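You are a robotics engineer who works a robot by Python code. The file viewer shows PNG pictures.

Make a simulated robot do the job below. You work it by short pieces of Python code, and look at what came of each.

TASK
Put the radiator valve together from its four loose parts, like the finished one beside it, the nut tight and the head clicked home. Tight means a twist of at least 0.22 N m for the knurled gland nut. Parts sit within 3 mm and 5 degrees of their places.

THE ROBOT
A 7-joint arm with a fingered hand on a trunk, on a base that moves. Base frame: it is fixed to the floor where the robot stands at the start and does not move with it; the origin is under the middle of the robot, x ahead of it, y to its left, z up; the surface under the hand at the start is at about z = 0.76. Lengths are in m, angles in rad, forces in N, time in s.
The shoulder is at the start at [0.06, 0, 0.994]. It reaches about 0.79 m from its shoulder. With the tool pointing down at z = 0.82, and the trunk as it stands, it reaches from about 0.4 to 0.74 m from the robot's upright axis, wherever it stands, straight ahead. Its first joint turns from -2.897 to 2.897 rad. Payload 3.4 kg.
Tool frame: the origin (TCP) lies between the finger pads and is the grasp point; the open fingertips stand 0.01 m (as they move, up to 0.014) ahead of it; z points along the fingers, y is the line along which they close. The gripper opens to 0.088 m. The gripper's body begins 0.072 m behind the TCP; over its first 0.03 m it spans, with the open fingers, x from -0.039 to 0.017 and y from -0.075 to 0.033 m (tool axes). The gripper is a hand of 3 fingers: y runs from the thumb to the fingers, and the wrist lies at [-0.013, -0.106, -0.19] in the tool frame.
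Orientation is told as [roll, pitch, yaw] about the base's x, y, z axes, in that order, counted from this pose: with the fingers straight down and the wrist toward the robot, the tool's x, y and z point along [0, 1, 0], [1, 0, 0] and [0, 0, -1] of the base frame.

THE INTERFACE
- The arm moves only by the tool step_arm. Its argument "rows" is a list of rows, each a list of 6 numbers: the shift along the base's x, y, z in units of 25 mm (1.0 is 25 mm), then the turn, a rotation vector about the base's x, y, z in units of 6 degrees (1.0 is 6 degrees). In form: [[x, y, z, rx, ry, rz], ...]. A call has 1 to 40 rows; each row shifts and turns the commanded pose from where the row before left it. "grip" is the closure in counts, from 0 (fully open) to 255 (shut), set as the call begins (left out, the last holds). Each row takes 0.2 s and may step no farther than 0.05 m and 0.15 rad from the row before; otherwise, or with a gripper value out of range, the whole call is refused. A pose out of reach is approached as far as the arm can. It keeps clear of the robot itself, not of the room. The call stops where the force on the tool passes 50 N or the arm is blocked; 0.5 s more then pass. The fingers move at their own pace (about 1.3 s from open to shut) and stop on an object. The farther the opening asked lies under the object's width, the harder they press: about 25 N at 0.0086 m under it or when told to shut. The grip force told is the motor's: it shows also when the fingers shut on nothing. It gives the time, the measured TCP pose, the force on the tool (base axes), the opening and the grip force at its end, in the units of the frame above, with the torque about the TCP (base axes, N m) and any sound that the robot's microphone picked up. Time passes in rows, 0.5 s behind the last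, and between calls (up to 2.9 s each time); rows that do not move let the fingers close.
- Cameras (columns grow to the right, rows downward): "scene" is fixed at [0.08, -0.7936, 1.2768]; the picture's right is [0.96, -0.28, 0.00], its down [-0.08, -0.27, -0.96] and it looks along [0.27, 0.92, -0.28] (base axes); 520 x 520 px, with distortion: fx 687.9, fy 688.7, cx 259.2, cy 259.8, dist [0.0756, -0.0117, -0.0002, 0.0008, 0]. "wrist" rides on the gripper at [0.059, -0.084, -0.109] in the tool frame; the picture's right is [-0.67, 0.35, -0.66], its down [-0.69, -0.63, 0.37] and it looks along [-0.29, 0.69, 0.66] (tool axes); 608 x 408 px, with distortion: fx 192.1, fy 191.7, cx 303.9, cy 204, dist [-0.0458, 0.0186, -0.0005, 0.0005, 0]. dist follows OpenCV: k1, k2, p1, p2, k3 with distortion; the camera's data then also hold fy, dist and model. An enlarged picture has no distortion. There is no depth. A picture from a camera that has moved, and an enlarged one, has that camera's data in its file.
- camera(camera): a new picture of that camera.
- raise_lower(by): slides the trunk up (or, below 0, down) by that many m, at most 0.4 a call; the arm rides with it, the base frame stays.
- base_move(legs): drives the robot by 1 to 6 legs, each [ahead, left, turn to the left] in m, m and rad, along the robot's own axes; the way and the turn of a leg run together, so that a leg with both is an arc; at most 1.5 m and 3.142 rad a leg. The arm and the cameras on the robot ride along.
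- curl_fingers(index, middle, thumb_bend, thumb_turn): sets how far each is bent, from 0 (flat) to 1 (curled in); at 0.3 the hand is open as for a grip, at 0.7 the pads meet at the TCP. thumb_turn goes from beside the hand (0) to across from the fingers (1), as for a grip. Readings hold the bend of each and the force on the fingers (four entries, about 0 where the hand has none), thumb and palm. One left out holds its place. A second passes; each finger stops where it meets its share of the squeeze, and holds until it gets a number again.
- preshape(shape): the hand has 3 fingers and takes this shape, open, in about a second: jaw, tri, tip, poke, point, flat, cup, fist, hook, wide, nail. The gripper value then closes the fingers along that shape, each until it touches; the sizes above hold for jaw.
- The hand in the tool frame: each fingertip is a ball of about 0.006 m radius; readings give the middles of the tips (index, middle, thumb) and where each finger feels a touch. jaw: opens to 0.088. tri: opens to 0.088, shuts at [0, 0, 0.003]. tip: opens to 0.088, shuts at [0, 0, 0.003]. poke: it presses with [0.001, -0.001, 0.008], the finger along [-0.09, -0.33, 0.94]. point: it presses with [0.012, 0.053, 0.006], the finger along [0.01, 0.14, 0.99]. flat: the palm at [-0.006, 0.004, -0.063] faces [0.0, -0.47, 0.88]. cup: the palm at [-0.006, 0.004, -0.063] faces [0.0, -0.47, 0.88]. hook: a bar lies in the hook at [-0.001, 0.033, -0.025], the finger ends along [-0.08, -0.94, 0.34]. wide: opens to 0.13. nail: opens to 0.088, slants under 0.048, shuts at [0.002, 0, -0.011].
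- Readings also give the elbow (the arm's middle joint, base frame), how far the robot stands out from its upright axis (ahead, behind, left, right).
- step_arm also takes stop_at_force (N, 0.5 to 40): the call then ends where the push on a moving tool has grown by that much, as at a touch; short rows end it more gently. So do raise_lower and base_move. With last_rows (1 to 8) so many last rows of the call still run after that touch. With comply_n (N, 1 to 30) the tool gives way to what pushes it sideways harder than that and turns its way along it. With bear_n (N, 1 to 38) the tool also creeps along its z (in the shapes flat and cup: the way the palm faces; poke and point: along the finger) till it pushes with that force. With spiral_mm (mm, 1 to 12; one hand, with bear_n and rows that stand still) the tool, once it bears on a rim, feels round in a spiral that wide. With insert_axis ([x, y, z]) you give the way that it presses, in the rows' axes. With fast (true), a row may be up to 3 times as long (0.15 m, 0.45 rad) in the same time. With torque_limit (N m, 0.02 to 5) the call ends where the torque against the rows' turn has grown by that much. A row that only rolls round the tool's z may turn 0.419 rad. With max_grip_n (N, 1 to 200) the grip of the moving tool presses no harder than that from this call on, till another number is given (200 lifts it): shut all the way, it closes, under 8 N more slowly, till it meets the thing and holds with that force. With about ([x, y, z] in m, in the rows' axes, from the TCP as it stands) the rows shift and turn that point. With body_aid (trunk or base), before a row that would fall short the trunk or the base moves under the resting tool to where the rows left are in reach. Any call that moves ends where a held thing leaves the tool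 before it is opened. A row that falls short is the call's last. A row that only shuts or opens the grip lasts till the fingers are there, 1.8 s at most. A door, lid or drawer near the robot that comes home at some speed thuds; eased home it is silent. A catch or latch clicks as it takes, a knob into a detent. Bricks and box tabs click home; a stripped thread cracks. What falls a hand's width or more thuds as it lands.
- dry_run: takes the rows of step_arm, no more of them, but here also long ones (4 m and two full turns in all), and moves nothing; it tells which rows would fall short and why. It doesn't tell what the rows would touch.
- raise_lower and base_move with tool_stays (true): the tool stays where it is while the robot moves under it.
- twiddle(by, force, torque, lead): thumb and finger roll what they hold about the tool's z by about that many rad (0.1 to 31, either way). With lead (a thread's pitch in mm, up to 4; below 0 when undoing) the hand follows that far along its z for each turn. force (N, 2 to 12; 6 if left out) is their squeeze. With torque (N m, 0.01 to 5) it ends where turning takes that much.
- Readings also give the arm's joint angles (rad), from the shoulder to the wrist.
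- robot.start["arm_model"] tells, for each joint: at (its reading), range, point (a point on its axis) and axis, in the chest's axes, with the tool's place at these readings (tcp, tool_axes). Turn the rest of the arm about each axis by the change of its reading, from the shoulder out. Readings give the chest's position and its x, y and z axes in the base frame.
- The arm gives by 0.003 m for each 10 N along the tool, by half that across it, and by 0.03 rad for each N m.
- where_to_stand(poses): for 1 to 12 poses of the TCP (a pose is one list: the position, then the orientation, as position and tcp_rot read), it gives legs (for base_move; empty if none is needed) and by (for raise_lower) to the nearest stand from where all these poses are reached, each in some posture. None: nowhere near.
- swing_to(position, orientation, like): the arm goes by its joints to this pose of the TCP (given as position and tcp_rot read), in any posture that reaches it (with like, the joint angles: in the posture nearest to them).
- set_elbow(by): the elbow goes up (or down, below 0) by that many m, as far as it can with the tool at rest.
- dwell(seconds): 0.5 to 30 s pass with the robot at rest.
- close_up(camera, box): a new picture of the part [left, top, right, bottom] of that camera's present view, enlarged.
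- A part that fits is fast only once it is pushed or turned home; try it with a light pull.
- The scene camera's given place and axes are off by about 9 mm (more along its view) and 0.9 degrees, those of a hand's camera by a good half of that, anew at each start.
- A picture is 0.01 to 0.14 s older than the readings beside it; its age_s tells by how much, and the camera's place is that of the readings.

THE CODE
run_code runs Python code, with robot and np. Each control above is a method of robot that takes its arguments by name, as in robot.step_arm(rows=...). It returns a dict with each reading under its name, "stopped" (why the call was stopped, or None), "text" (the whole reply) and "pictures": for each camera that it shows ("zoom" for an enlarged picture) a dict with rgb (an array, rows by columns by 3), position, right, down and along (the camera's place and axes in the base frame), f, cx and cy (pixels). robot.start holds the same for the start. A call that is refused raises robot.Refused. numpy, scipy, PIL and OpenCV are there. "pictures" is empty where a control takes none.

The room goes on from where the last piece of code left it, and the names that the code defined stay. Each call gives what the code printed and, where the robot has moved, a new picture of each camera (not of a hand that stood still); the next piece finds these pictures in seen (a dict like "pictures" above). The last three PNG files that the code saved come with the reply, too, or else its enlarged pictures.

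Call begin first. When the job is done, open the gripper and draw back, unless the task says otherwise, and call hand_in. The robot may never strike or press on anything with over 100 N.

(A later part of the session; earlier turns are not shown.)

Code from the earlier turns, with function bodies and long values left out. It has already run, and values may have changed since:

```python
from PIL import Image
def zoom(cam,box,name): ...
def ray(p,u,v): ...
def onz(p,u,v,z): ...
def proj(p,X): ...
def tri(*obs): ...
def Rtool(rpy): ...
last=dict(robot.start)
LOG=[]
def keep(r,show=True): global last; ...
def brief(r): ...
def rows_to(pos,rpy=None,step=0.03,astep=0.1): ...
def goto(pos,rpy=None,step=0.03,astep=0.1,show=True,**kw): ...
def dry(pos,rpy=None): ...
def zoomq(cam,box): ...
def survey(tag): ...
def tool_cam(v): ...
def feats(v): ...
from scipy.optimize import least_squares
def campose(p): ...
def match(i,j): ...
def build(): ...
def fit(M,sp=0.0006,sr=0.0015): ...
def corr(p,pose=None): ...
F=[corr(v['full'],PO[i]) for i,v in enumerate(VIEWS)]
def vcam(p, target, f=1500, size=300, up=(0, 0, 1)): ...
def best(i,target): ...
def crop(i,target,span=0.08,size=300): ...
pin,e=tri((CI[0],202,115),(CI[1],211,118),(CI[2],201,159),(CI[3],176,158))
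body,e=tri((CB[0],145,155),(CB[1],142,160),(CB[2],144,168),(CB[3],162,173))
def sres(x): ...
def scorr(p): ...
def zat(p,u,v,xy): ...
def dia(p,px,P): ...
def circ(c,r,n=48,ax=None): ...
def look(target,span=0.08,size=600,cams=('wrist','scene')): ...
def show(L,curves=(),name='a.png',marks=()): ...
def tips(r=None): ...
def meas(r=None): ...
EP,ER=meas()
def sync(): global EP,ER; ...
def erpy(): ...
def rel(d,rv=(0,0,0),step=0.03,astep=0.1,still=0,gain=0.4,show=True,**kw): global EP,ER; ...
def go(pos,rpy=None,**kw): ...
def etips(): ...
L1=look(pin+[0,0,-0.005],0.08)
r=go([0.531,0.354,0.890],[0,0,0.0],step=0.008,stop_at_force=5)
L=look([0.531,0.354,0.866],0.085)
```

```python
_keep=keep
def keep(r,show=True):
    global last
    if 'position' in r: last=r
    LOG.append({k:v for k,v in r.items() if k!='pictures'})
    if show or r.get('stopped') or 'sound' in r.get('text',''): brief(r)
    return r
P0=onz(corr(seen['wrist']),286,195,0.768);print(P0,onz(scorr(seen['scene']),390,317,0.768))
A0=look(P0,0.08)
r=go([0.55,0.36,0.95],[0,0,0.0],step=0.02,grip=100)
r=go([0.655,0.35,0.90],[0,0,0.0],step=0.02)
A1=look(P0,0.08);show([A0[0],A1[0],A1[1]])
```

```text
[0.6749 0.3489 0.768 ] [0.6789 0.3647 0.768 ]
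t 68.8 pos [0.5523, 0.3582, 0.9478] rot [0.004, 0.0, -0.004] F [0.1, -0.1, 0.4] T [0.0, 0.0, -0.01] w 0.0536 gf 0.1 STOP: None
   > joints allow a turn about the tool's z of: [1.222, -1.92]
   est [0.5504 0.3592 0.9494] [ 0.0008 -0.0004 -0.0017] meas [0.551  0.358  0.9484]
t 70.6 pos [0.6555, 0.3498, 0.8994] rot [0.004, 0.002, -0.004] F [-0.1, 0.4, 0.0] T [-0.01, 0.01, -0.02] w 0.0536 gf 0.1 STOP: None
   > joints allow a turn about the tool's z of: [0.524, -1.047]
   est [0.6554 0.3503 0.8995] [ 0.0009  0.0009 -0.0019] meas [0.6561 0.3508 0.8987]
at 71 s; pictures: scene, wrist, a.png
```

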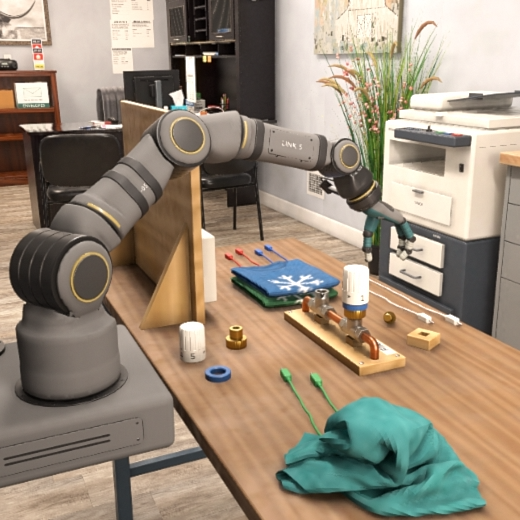

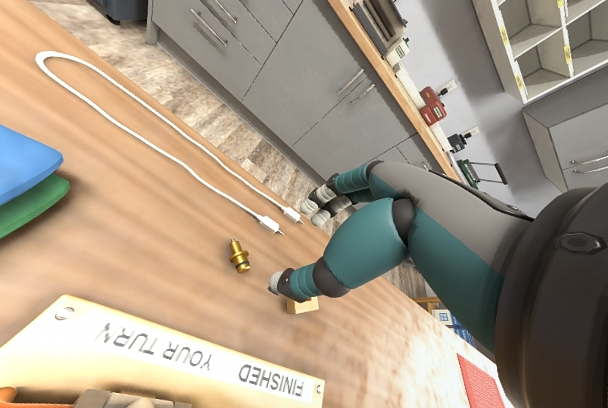

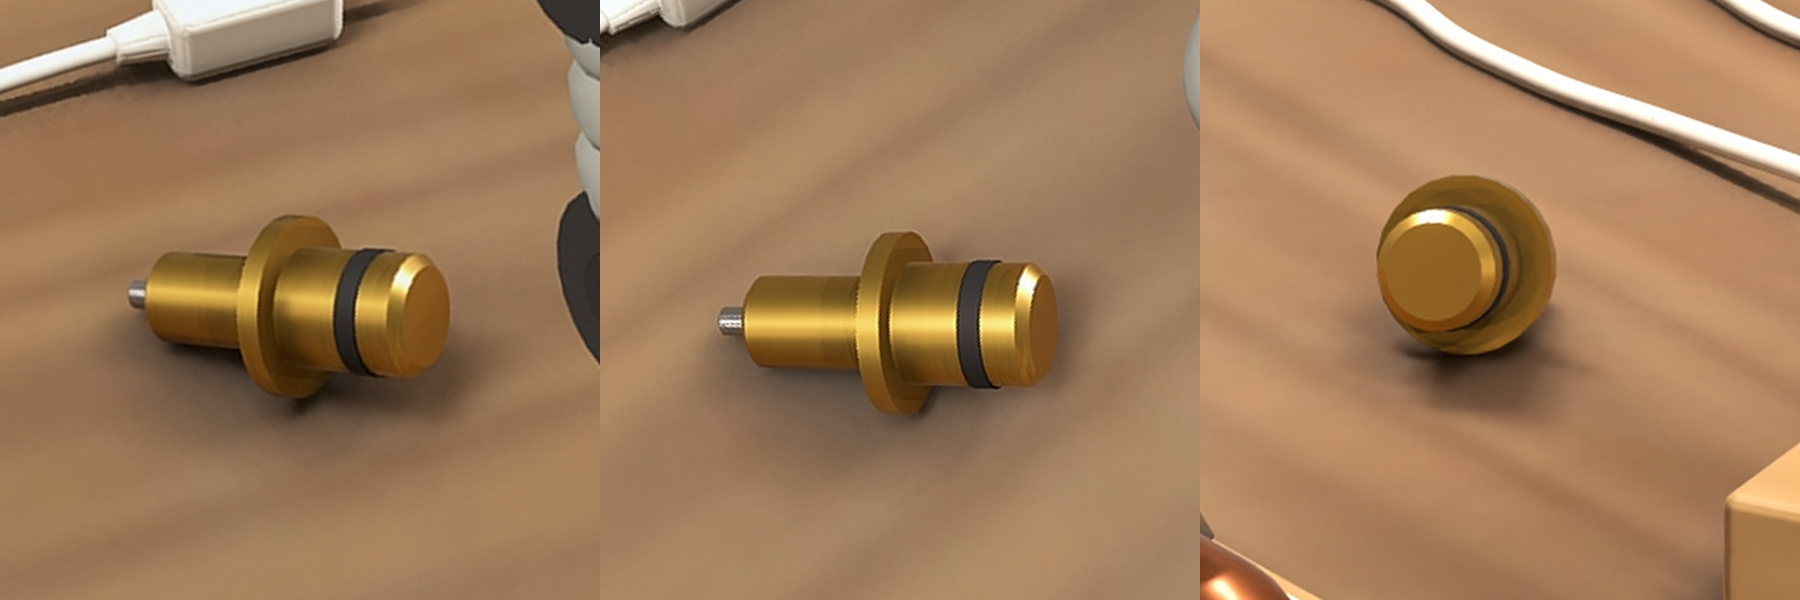

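```python
pe,e=tri((A0[0],428,315),(A1[0],439,329),(A1[1],229,276));print('plug end',pe,e)
pt,e=tri((A0[0],132,294),(A1[0],122,320));print('pin tip',pt,e)
fc,e=tri((A0[0],292,306),(A1[0],294,323),(A1[1],267,265));print('flange',fc,e)
ax=(pt-pe);print(np.linalg.norm(ax),ax/np.linalg.norm(ax));ax2=fc-pe;print(np.linalg.norm(ax2),ax2/np.linalg.norm(ax2))
```

```text
plug end [0.6582 0.3374 0.7779] [0.0008403267326248499, 0.0009236997233487198, 0.0003802105647425853]
pin tip [0.6866 0.3696 0.7632] [0.0002412409756813255, 0.00024124097568131738]
flange [0.6708 0.3516 0.7721] [0.0008004233729679173, 0.0006250406021025993, 0.000825768874464378]
0.045365211937730396 [ 0.6252  0.7105 -0.3228]
0.01985750562463588 [ 0.6317  0.7181 -0.2921]
at 71 s; pictures: none, as the robot has not moved
```

```python
a=np.array([0.628,0.714,-0.31]);a/=np.linalg.norm(a)
gp=np.array([0.6708,0.3516,0.7712])+0.013*a;print(gp)
Y=np.arctan2(a[1],a[0])-np.pi/2;print(Y)
dry([gp[0],gp[1],0.772],[0,0,Y])
print(robot.where_to_stand(poses=[[gp[0],gp[1],0.772,0,0,Y],[gp[0],gp[1],0.86,0,0,Y]])['text'])
z8=zoom('scene',[0,300,220,520],'z8.png')
print('screen foot',tri((F[1],143,115),(F[2],193,141),(F[3],100,128)),tri((F[1],152,116),(F[2],200,142),(F[3],111,127)))
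```

```text
[0.679  0.3609 0.7672]
-0.7214022139725171
would fall short: row 5, 6 (row 5: the arm is stretched; short by 0.006 m and 0.035 rad; no clear posture reaches the last pose from here; it does with the base 0.1 m ahead and 0.0 to the left; it does with the tool turned by [0.401, -0.349, 0.0] rad about the base axes; with body_aid the robot looks for a place from which the rows are in reach)
fingertips at the last pose, as now bent (base frame): [[0.707, 0.345, 0.771], [0.697, 0.333, 0.77], [0.653, 0.383, 0.771]]
legs: [[0.15, 0.075, 0.0]]
by: 0.1
{'position': array([ 0.08  , -0.7936,  1.2768]), 'right': array([ 0.9607, -0.2778,  0.    ]), 'down': array([-0.0768, -0.2655, -0.9611]), 'along': array([ 0.2669,  0.9232, -0.2764]), 'f': 1642.4, 'cx': 612.7, 'cy': -94.7, 'age_s': 0.028} (520, 520, 3)
screen foot (array([0.3145, 0.45  , 0.7576]), [8.95773673167129e-05, 0.0025240702945940547, 0.002448229483763618]) (array([0.3248, 0.4513, 0.7591]), [0.0006559593956332703, 0.001381257623584287, 0.0008874943314207245])
at 71 s; pictures: scene, wrist, z8.png
```

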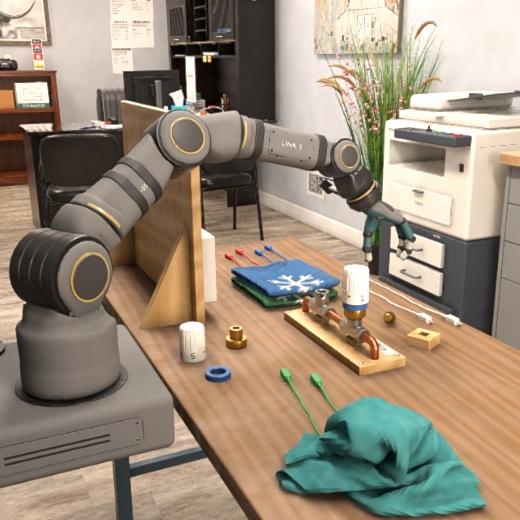

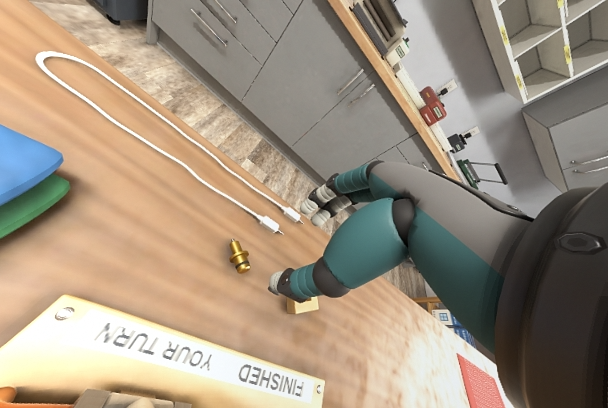

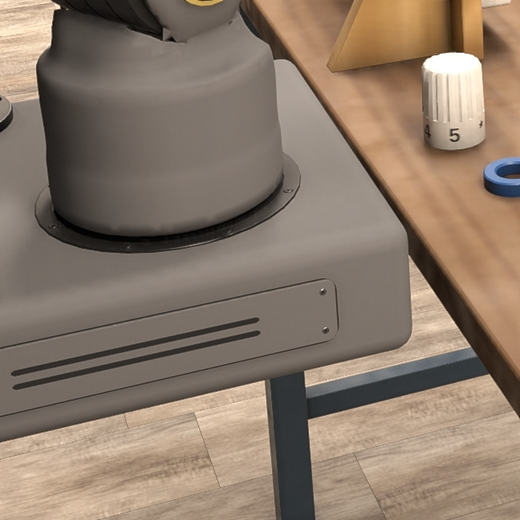

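```python
r=go([0.64,0.33,0.97],[0,0,0.0],step=0.02)
r=keep(robot.raise_lower(by=0.11));sync();print(r['trunk travel left (down, up)'],r['chest position'])
q=scorr(robot.camera(camera='scene')['pictures']['scene']);Image.fromarray(q['rgb']).save('a.png')
```

```text
t 72.0 pos [0.6423, 0.3287, 0.969] rot [0.0, 0.0, 0.005] F [0.3, -0.7, -0.4] T [-0.02, -0.01, -0.02] w 0.0536 gf 0.0 STOP: None
   > joints allow a turn about the tool's z of: [0.698, -1.047]
   est [0.6407 0.3299 0.97  ] [ 0.0008 -0.0007  0.0023] meas [0.6417 0.3297 0.9701]
t 74.0 pos [0.642, 0.3294, 1.0819] rot [0.001, 0.0, 0.005] F [0.9, 0.1, 0.6] T [-0.01, -0.01, 0.01] w 0.0536 gf 0.1 STOP: None
[-0.577, 0.013] [0.0145, 0.1149, 1.1021]
at 74 s; pictures: scene, wrist, a.png
```

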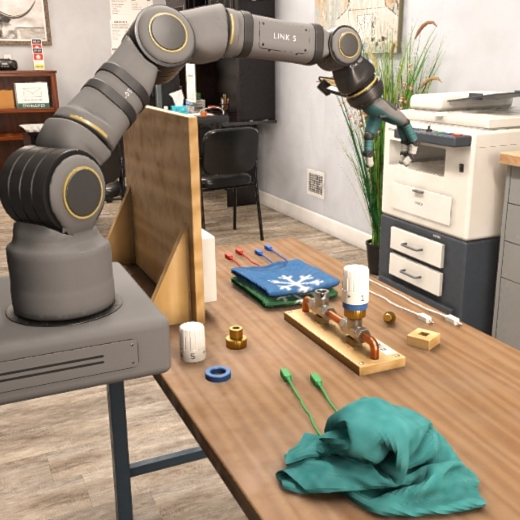

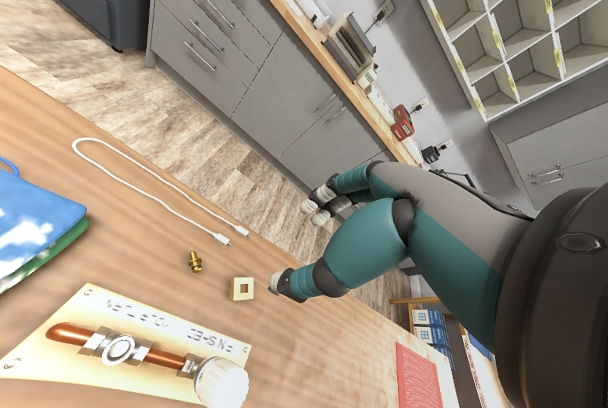

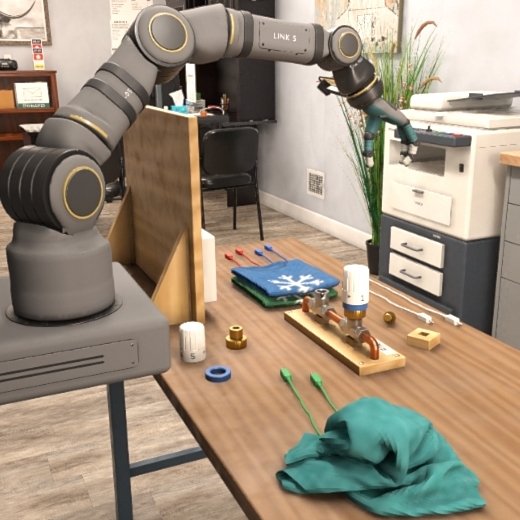

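```python
r=keep(robot.base_move(legs=[[0.12,0,0]],tool_stays=True));sync();print(r['robot x, y, heading'],r['elbow'],r['chest position'])
dry([gp[0],gp[1],0.772],[0,0,Y])
```

```text
t 77.0 pos [0.6397, 0.3287, 1.0814] rot [-0.005, -0.002, 0.004] F [-0.7, 0.3, 0.6] T [0.01, -0.03, 0.0] w 0.0536 gf 0.0 STOP: None
[0.1325, 0.1303, 0.139] [0.2544, 0.2126, 1.3497] [0.1307, 0.1309, 1.1026]
every row is in reach
fingertips at the last pose, as now bent (base frame): [[0.708, 0.344, 0.768], [0.698, 0.333, 0.767], [0.654, 0.383, 0.768]]
at 77 s; pictures: scene, wrist
```

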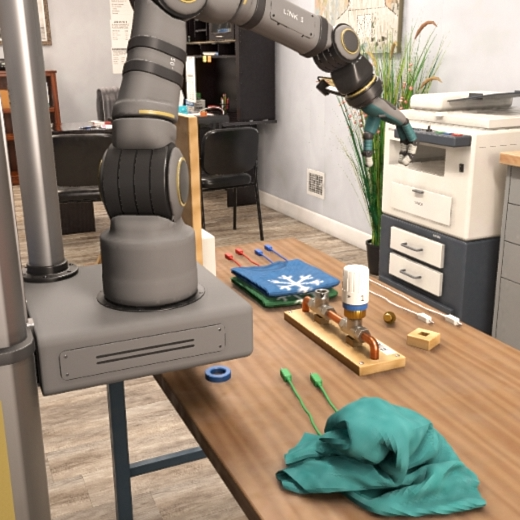

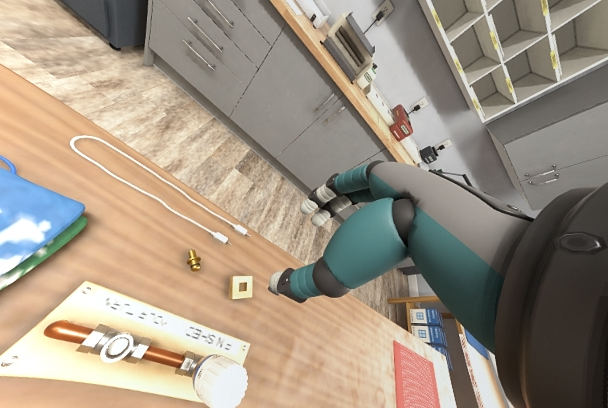

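```python
keep(robot.preshape(shape='tip'),False)
r=go([gp[0],gp[1],0.90],[0,0,Y],grip=150);print(r['elbow'],r['chest position'])
r=go([gp[0],gp[1],0.80],[0,0,Y],step=0.012,stop_at_force=5,still=2);print(r['elbow'],r['fingertips'])
A2=look(gp+[0,0,0.01],0.08);show(A2,marks=[gp,gp-0.013*a,gp+0.012*a]+list(etips()))
```

```text
t 80.3 pos [0.6795, 0.3601, 0.8988] rot [0.001, 0.0, -0.724] F [0.3, -0.4, 0.8] T [0.01, 0.04, 0.02] w 0.0362 gf 0.1 STOP: None
   > joints allow a turn about the tool's z of: [0.698, -2.793]
   est [0.6791 0.3608 0.8999] [ 0.0006 -0.     -0.7225] meas [0.6794 0.3607 0.8996]
[0.3144, 0.3457, 1.2124] [0.131, 0.1312, 1.1026]
t 84.8 pos [0.6793, 0.3615, 0.801] rot [0.003, -0.001, -0.723] F [0.6, 0.2, -0.5] T [0.02, -0.01, -0.04] w 0.0362 gf 0.0 STOP: None
   > mean force: [0.29, -0.26, -0.09]
   > joints allow a turn about the tool's z of: [0.698, -2.618]
   est [0.679  0.3612 0.8005] [ 0.001  -0.0003 -0.722 ] meas [0.679  0.3616 0.8013]
[0.3304, 0.3512, 1.1535] [[-0.0001, 0.0247, 0.0031], [-0.008, -0.0029, -0.0388], [-0.0006, -0.0254, 0.0019]]
at 85 s; pictures: scene, wrist, a.png
```

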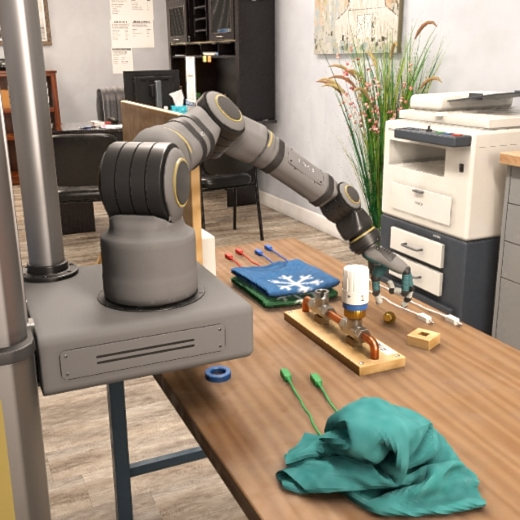

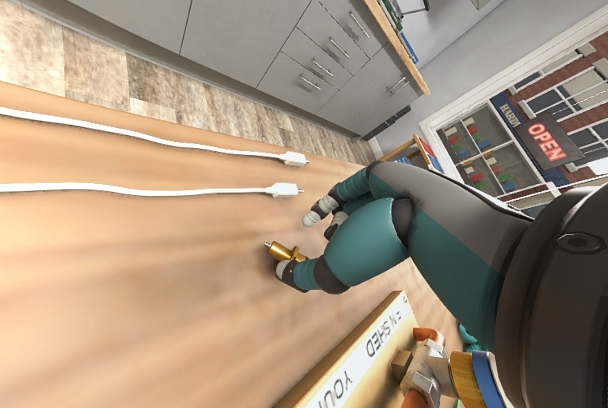

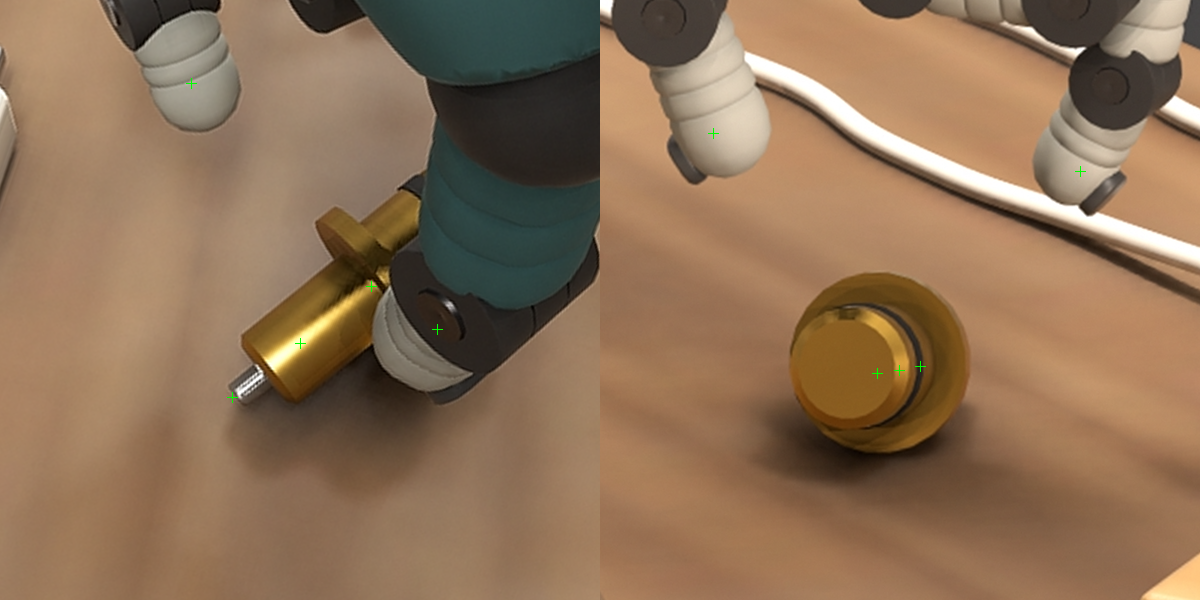

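```python
r=keep(robot.set_elbow(by=0.06));sync();print(r['elbow'],r['joint angles'])
r=go([gp[0],gp[1],0.778],[0,0,Y],step=0.006,stop_at_force=4,grip=175);print(r['elbow'])
r=rel([0,0,-0.010],step=0.001,stop_at_force=2.5);print(r['elbow'],r['finger forces'])
A2=look(gp+[0,0,0.005],0.06);show(A2,marks=[gp,gp-0.013*a,gp+0.012*a]+list(etips()))
```

```text
t 86.3 pos [0.6796, 0.3614, 0.8013] rot [0.003, -0.003, -0.723] F [-0.3, 0.3, -0.1] T [-0.01, -0.05, 0.0] w 0.0362 gf 0.0 STOP: None
   > out of reach, approached as far as the arm can: row 1
[0.3786, 0.2996, 1.1885] [-0.625, 1.115, -0.222, 1.269, -0.661, 0.757, 1.883]
t 87.9 pos [0.6773, 0.3608, 0.7765] rot [0.004, -0.001, -0.723] F [-0.9, -0.1, 0.0] T [0.01, 0.03, 0.02] w 0.0271 gf 0.2 STOP: None
   > joints allow a turn about the tool's z of: [0.524, -2.618]
   est [0.6787 0.3608 0.7774] [ 0.0013 -0.0006 -0.7219] meas [0.6784 0.3607 0.7766]
[0.3812, 0.3102, 1.167]
t 90.4 pos [0.6803, 0.3605, 0.7701] rot [0.004, -0.003, -0.723] F [0.3, 0.0, 1.8] T [-0.04, -0.03, 0.02] w 0.0279 gf 0.1 STOP: stopped in row 10: the force on the tool changed by as much as was asked; the commanded pose now lies on the row's line, as far along as the tool got
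   > touch: [[0.0012, 0.0212, 0.0099], -, -]
   > joints allow a turn about the tool's z of: [0.524, -2.618]
   > stopped in row 10: the force on the tool changed by as much as was asked; the commanded pose now lies on the row's line, as far along as the tool got
   est [0.6785 0.3602 0.7702] [ 0.0037 -0.002  -0.7223] meas [0.6785 0.3602 0.7702]
[0.3814, 0.3075, 1.1652] [1.6, 0.0, 0.1, 0.0, 0.1, 0.0]
at 90 s; pictures: scene, wrist, a.png
```

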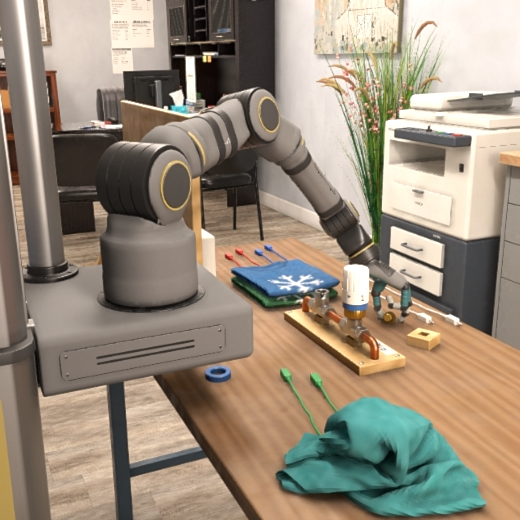

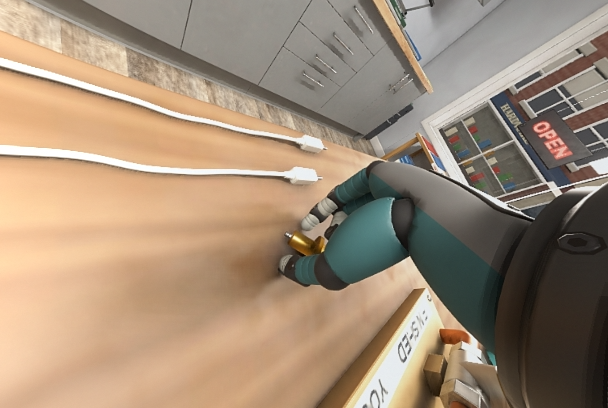

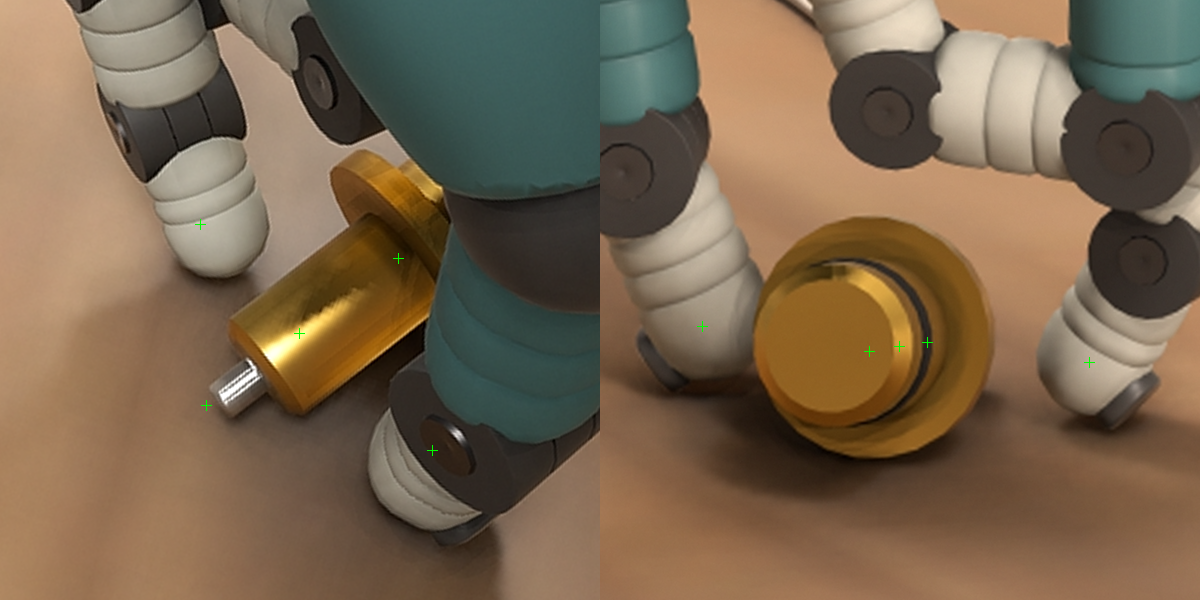

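```python
r=rel([-0.0003,-0.0003,0.0015])
r=rel([0,0,0],still=6,grip=255,max_grip_n=3);print(r['finger forces'],r['fingertips'])
A2=look(gp+[0,0,0.005],0.06);show(A2)
```

```text
t 90.9 pos [0.6787, 0.3601, 0.7707] rot [0.003, -0.001, -0.723] F [0.3, 0.0, 0.3] T [-0.01, 0.01, -0.03] w 0.0273 gf 0.0 STOP: None
   > joints allow a turn about the tool's z of: [0.524, -2.618]
   est [0.6783 0.3598 0.7717] [ 0.0032 -0.0014 -0.7219] meas [0.6784 0.3596 0.7716]
t 93.1 pos [0.678, 0.3607, 0.7726] rot [0.004, -0.001, -0.723] F [-1.2, 0.1, 0.5] T [0.0, 0.01, -0.01] w 0.0058 gf 2.8 STOP: None
   > mean force: [0.15, -0.06, 0.16]
   > touch: [[0.0011, 0.005, 0.0037], -, [0.0002, -0.0076, 0.0027]]
   > joints allow a turn about the tool's z of: [0.524, -2.618]
   est [0.6783 0.36   0.7718] [ 0.0033 -0.0011 -0.7224] meas [0.6783 0.3602 0.7721]
[3.7, 0.0, 0.0, 0.1, 3.9, 0.0] [[0.0015, 0.0078, 0.0033], [-0.0068, -0.003, -0.0438], [0.0001, -0.013, 0.0033]]
at 93 s; pictures: scene, wrist, a.png
```

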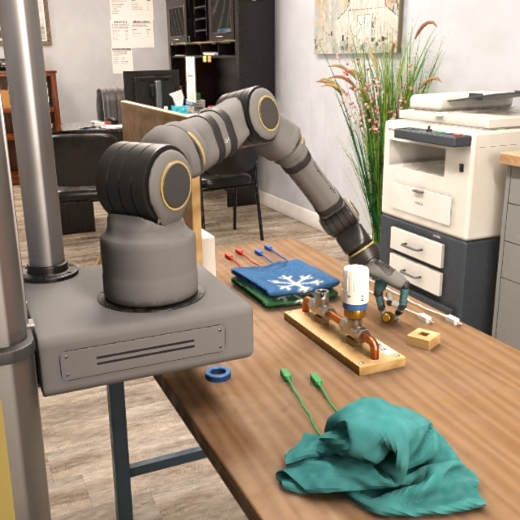

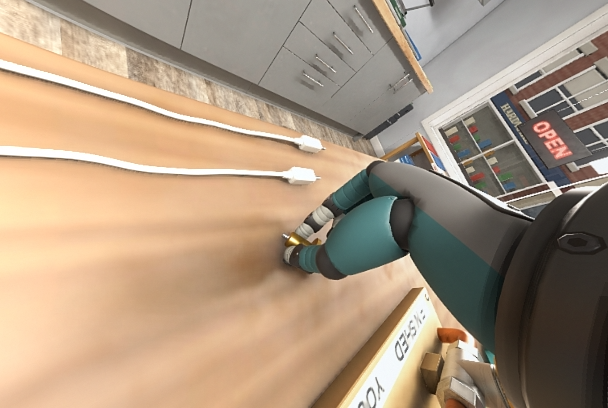

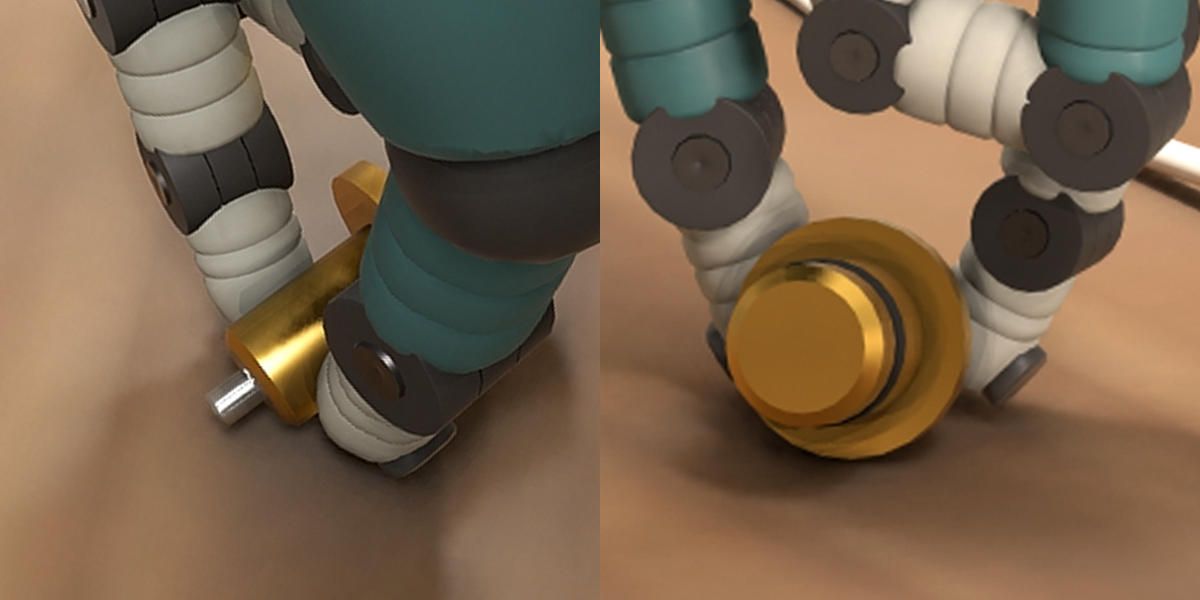

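```python
r=rel([0,0,0.014],step=0.002,still=3);print(r['finger forces'],r['fingertips'])
A2=look(EP+[0,0,-0.008],0.07);show(A2)
```

```text
t 95.3 pos [0.6775, 0.3591, 0.7866] rot [0.004, -0.001, -0.723] F [0.3, 0.5, 0.1] T [0.01, 0.01, 0.01] w 0.0 gf 2.6 STOP: stopped in row 9: the held thing left the tool; the commanded pose is now the measured one
   > mean force: [-0.47, -0.38, -0.29]
   > joints allow a turn about the tool's z of: [0.698, -2.618]
   > stopped in row 9: the held thing left the tool; the commanded pose is now the measured one
   est [0.678  0.3592 0.7872] [ 0.004  -0.001  -0.7216] meas [0.678  0.3592 0.7872]
[0.1, 0.1, 0.0, 0.0, 0.1, 0.0] [[0.0008, 0.0039, 0.005], [-0.0075, -0.0028, -0.0394], [0.0005, -0.0059, 0.0022]]
at 96 s; pictures: scene, wrist, a.png
```

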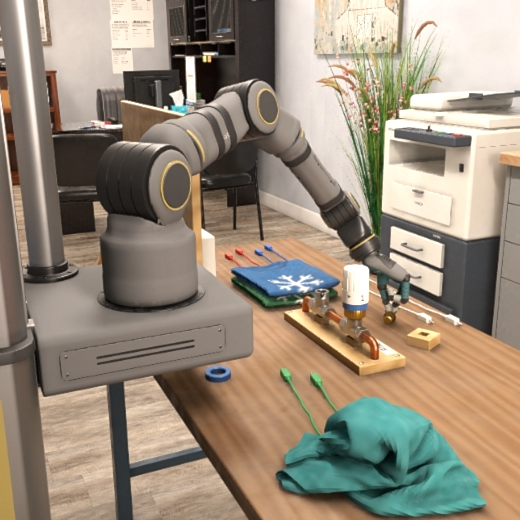

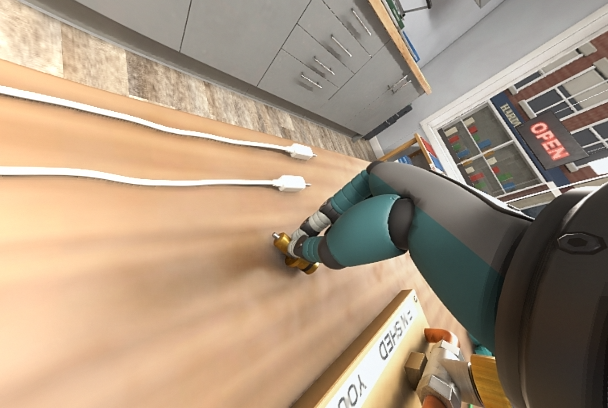

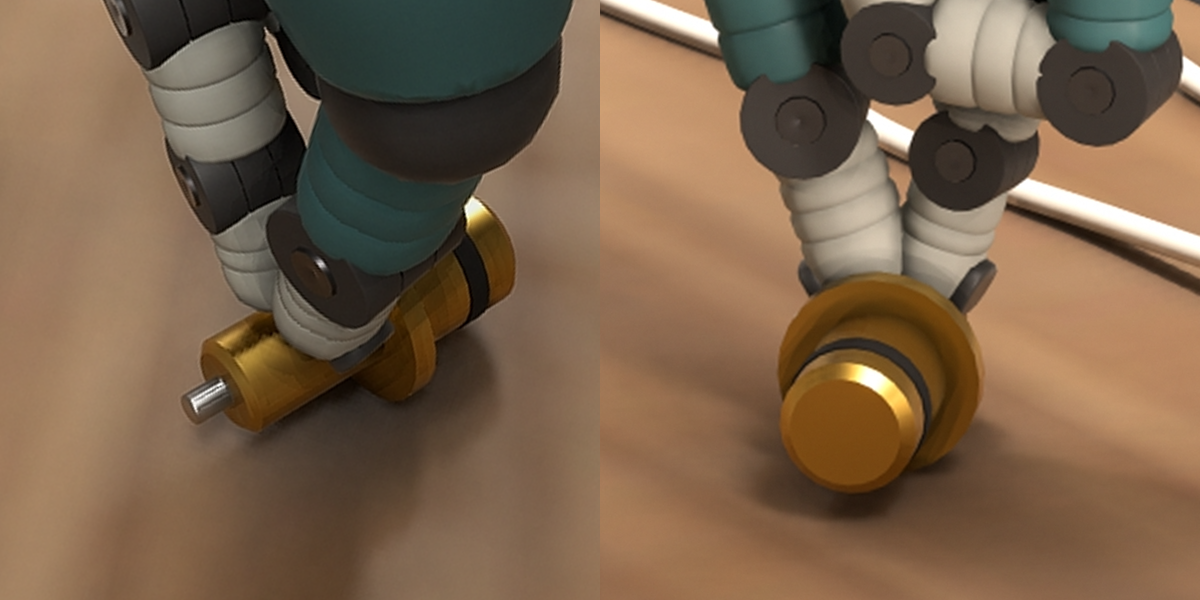

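```python
r=rel([0,0,0.012],step=0.004)
r=rel([0,0,0.02],step=0.01,grip=130,still=4)
B0=look(gp-0.012*a,0.07)
r=rel([-0.02,-0.03,0.02],step=0.01)
B1=look(gp-0.012*a,0.07);show([B0[0],B1[0],B1[1]])
```

```text
t 96.6 pos [0.6778, 0.3586, 0.7987] rot [0.004, -0.001, -0.723] F [-0.6, 0.2, 0.2] T [0.0, 0.01, 0.03] w 0.0 gf 3.4 STOP: None
   > joints allow a turn about the tool's z of: [0.698, -2.618]
   est [0.6779 0.3589 0.7988] [ 0.004  -0.0008 -0.7216] meas [0.6777 0.3585 0.7983]
t 98.0 pos [0.6794, 0.3594, 0.8176] rot [0.003, -0.001, -0.723] F [0.1, 0.6, -0.4] T [-0.01, -0.03, 0.01] w 0.0411 gf 0.1 STOP: None
   > mean force: [0.06, 0.11, -0.01]
   > joints allow a turn about the tool's z of: [0.698, -2.793]
   est [0.6783 0.3586 0.8181] [ 0.0035 -0.0008 -0.7221] meas [0.6789 0.3581 0.8171]
t 99.7 pos [0.6592, 0.3294, 0.8381] rot [0.004, -0.001, -0.723] F [0.4, 0.0, -0.8] T [0.0, 0.01, 0.02] w 0.0411 gf 0.1 STOP: None
   > joints allow a turn about the tool's z of: [1.047, -3.142]
   est [0.6586 0.3291 0.8381] [ 0.0036 -0.001  -0.7219] meas [0.659  0.3298 0.838 ]
at 100 s; pictures: scene, wrist, a.png
```

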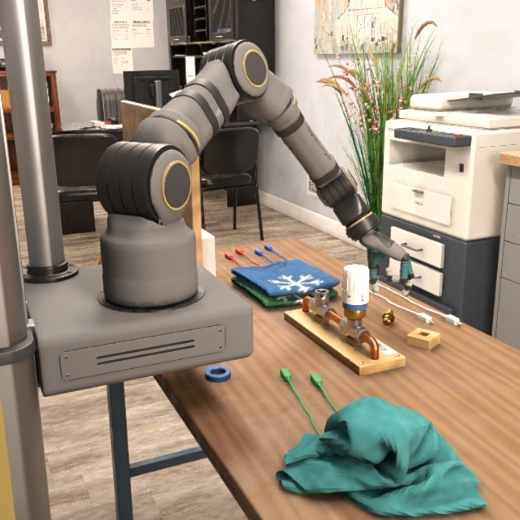

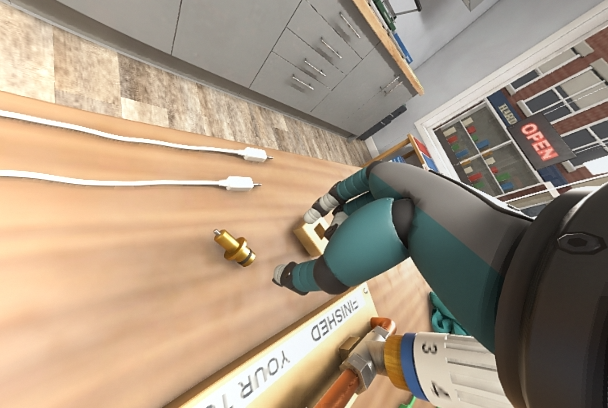

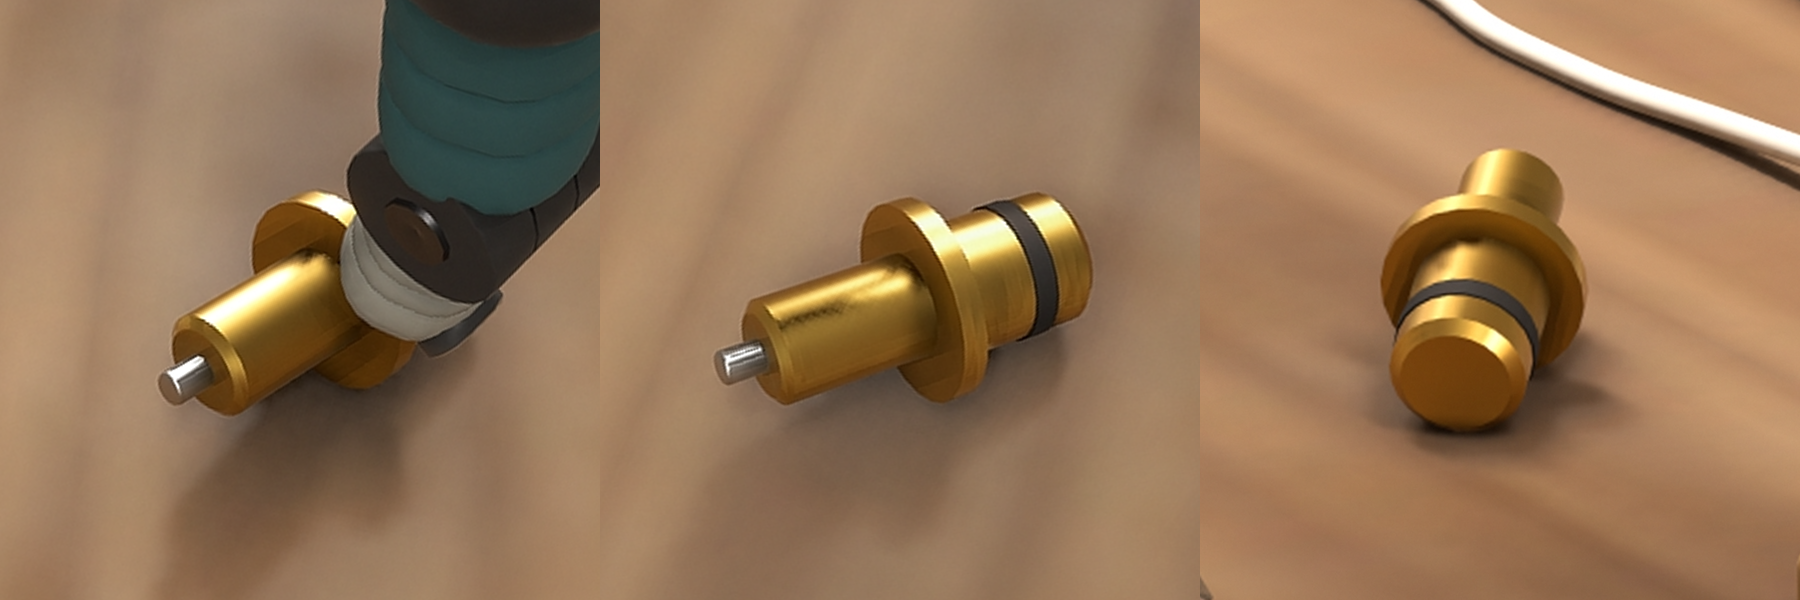

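```python
def frame(a):
    a=np.array(a,float);a/=np.linalg.norm(a);u=np.cross(a,[0.1,0.2,1]);
    if np.linalg.norm(u)<0.3: u=np.cross(a,[1,0,0])
    u/=np.linalg.norm(u);return np.stack([u,np.cross(a,u),a],1)
INS=[(-0.0185,0.0070),(-0.0172,0.0082),(-0.0015,0.012),(0.0015,0.012),(0.0185,0.006),(0.0195,0.005),(0.0245,0.002)]
def ins_curves(c,a):
    A=frame(a);return [circ(np.array(c)+s*A[:,2],r,36 if r>0.004 else 10,A) for s,r in INS]
pt,e=tri((B0[0],172,388),(B1[0],122,367));print(pt,e)
# axis rests at known heights
pe=onz(B1[1],262,381,0.7603+0.0077);fc=onz(B1[1],284,283,0.7603+0.012);print(pe,fc)
fc2,e=tri((B0[0],330,288),(B1[0],326,300),(B1[1],284,283));print(fc2,e)
def fitins(obs,c0,a0):
    def res(x):
        a=np.array([np.cos(x[4])*np.cos(x[3]),np.cos(x[4])*np.sin(x[3]),np.sin(x[4])])
        return np.concatenate([(proj(p,x[:3]+s*a)[0]-[u,v])*np.linalg.norm(p['position']-x[:3])/p['f']*1000 for p,s,u,v in obs])
    s=least_squares(res,np.r_[c0,np.arctan2(a0[1],a0[0]),np.arcsin(a0[2])],x_scale=[.001]*3+[.05]*2);x=s.x
    a=np.array([np.cos(x[4])*np.cos(x[3]),np.cos(x[4])*np.sin(x[3]),np.sin(x[4])]);print('c',x[:3],'a',a,np.degrees(x[3:]),'res mm',s.fun.round(2));return x[:3],a
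c,a=fitins([(B0[0],.0245,172,388),(B1[0],.0245,122,367),(B0[0],0,330,288),(B1[0],0,326,300),(B1[1],0,284,283),(B1[1],-.0185,262,381)],fc2,[0.6,0.75,0.25])
show([B0[0],B1[0],B1[1]],ins_curves(c,a))
```

```text
[0.6818 0.3733 0.783 ] [0.000495453684712258, 0.0004954536847122326]
[0.659  0.3375 0.768 ] [0.6706 0.3547 0.7723]
[0.6684 0.3518 0.7734] [0.0004382214551827516, 0.0003507435221909927, 0.0007258458179783488]
c [0.6688 0.352  0.7732] a [0.553  0.7925 0.2573] [55.0921 14.9101] res mm [-0.31 -0.13  1.15  0.06 -0.86  0.11 -0.54 -0.27 -0.41  0.28 -0.36 -0.29]
at 100 s; pictures: a.png
```

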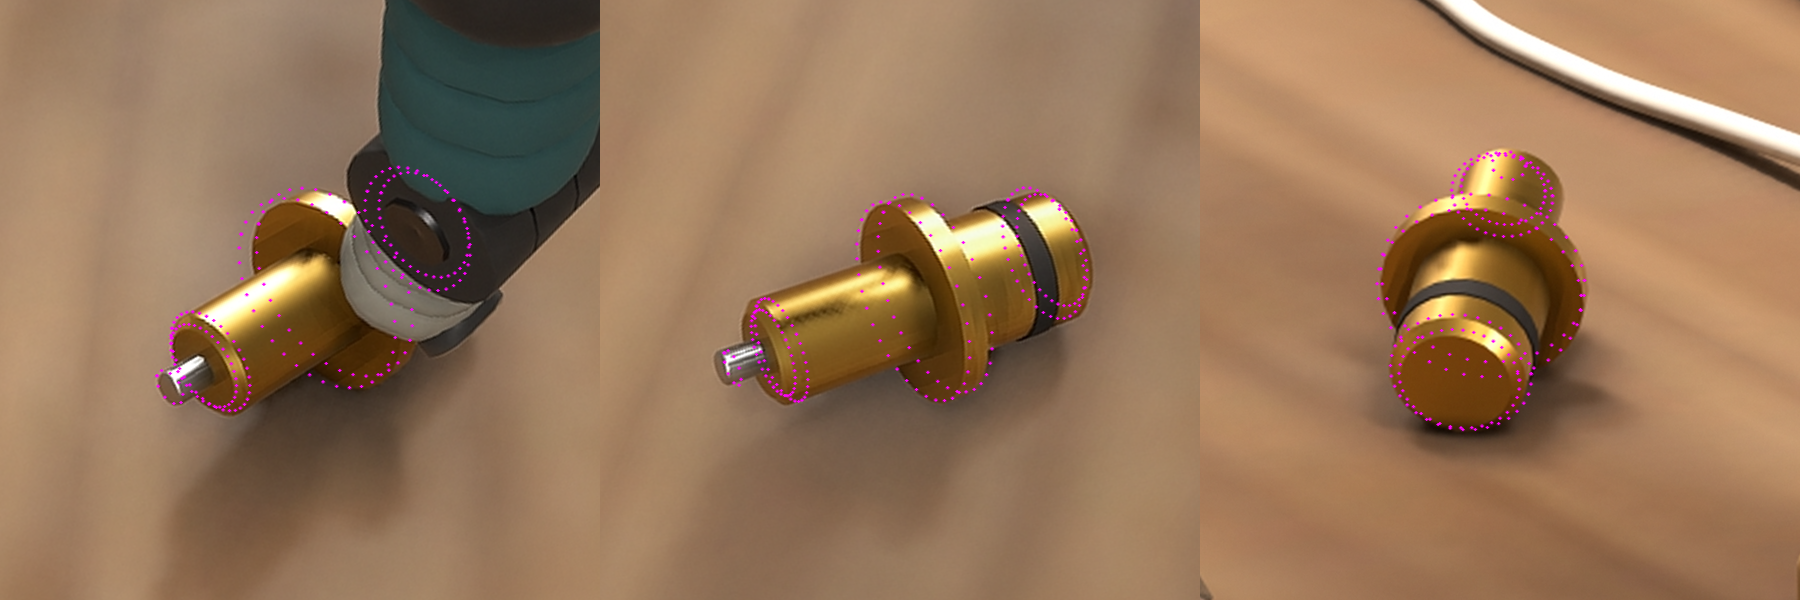

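```python
az=np.radians(53.5);el=np.radians(15);a=np.array([np.cos(el)*np.cos(az),np.cos(el)*np.sin(az),np.sin(el)]);c=np.array([0.6692,0.3524,0.7725])
gp=c+0.012*a;Y=az-np.pi/2
off=0.0012*Rtool([0,0,Y])[:,1]
r=go([gp[0]+off[0],gp[1]+off[1],0.80],[0,0,Y],step=0.012,grip=170,show=False)
r=go([gp[0]+off[0],gp[1]+off[1],0.7773],[0,0,Y],step=0.004,stop_at_force=2.5,still=2);print(r['elbow'])
C0=look(gp,0.06);show(C0,marks=[gp]+list(etips()))
```

```text
t 103.0 pos [0.678, 0.3614, 0.7784] rot [0.0, 0.001, -0.637] F [0.6, -0.4, -0.6] T [-0.01, -0.03, -0.01] w 0.0303 gf 0.0 STOP: None
   > mean force: [0.43, 0.22, -0.07]
   > joints allow a turn about the tool's z of: [0.698, -2.618]
   est [0.6774 0.3609 0.7777] [ 0.0003  0.0001 -0.6363] meas [0.678  0.3608 0.7784]
[0.375, 0.3084, 1.1768]
at 103 s; pictures: scene, wrist, a.png
```

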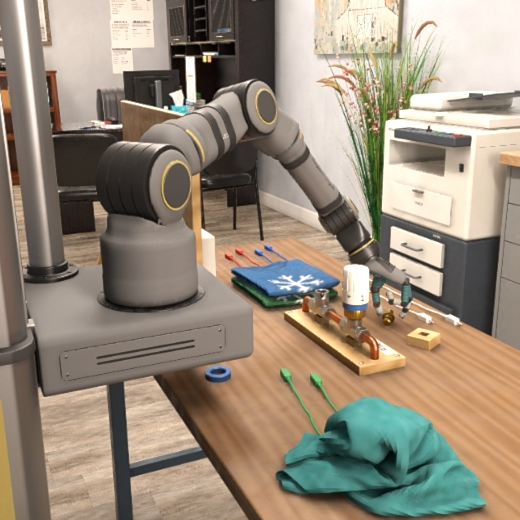

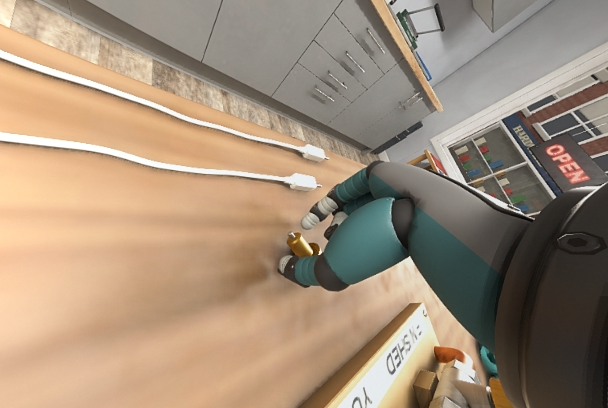

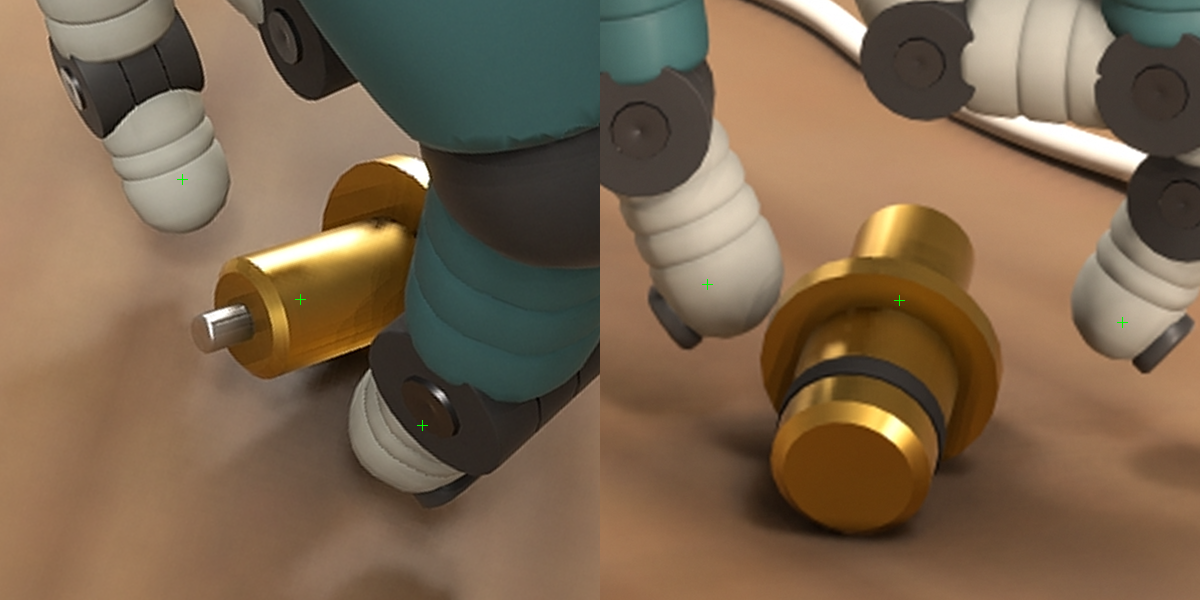

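```python
r=rel(-0.0008*ER[:,1]+[0,0,-0.0013],show=False)
def st(r): print(r['t'],EP,'w',r['gripper_width'],'ff',r['finger forces'],'tips',r['fingertips'][0],r['fingertips'][2],'touch',r.get('touch'),'F',r.get('mean force'))
r=rel([0,0,0],still=4,grip=255,max_grip_n=6,show=False);st(r)
K=[look(gp+[0,0,0.002],0.06,400)]
for i in range(3):
    r=rel([0,0,0.003],step=0.003,show=False);st(r);K.append(look(gp+[0,0,0.002],0.06,400))
    if r['stopped']: break
Image.fromarray(np.vstack([np.hstack([k[j]['rgb'] for k in K]) for j in (0,1)])).save('a.png')
```

```text
105.7 [0.6773 0.3615 0.7764] w 0.0077 ff [5.7, 0.0, 0.1, 0.0, 5.8, 0.0] tips [0.001, 0.0076, 0.0026] [0.0, -0.0112, 0.0032] touch [[0.0, 0.005, 0.0025], None, [0.0001, -0.0069, 0.0021]] F [-0.04, 0.12, 0.2]
106.4 [0.6776 0.3616 0.7792] w 0.0069 ff [5.9, 0.0, 0.0, 0.1, 5.8, 0.1] tips [0.0011, 0.0089, 0.0036] [0.0, -0.0112, 0.0032] touch [[0.0, 0.0052, 0.0018], None, [0.0003, -0.0074, 0.0022]] F None
107.1 [0.6775 0.3615 0.7819] w 0.0069 ff [6.0, 0.0, 0.1, 0.1, 5.9, 0.0] tips [0.0011, 0.0089, 0.0036] [0.0, -0.0112, 0.0032] touch [[0.0009, 0.0053, 0.0018], None, [0.0006, -0.0071, 0.0013]] F None
108.0 [0.6773 0.3615 0.7852] w 0.0069 ff [5.9, 0.0, 0.0, 0.0, 5.9, 0.1] tips [0.0011, 0.0089, 0.0036] [0.0, -0.0112, 0.0032] touch [[-0.0004, 0.0052, 0.0023], None, [0.0001, -0.0067, 0.0027]] F None
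at 108 s; pictures: scene, wrist, a.png
```

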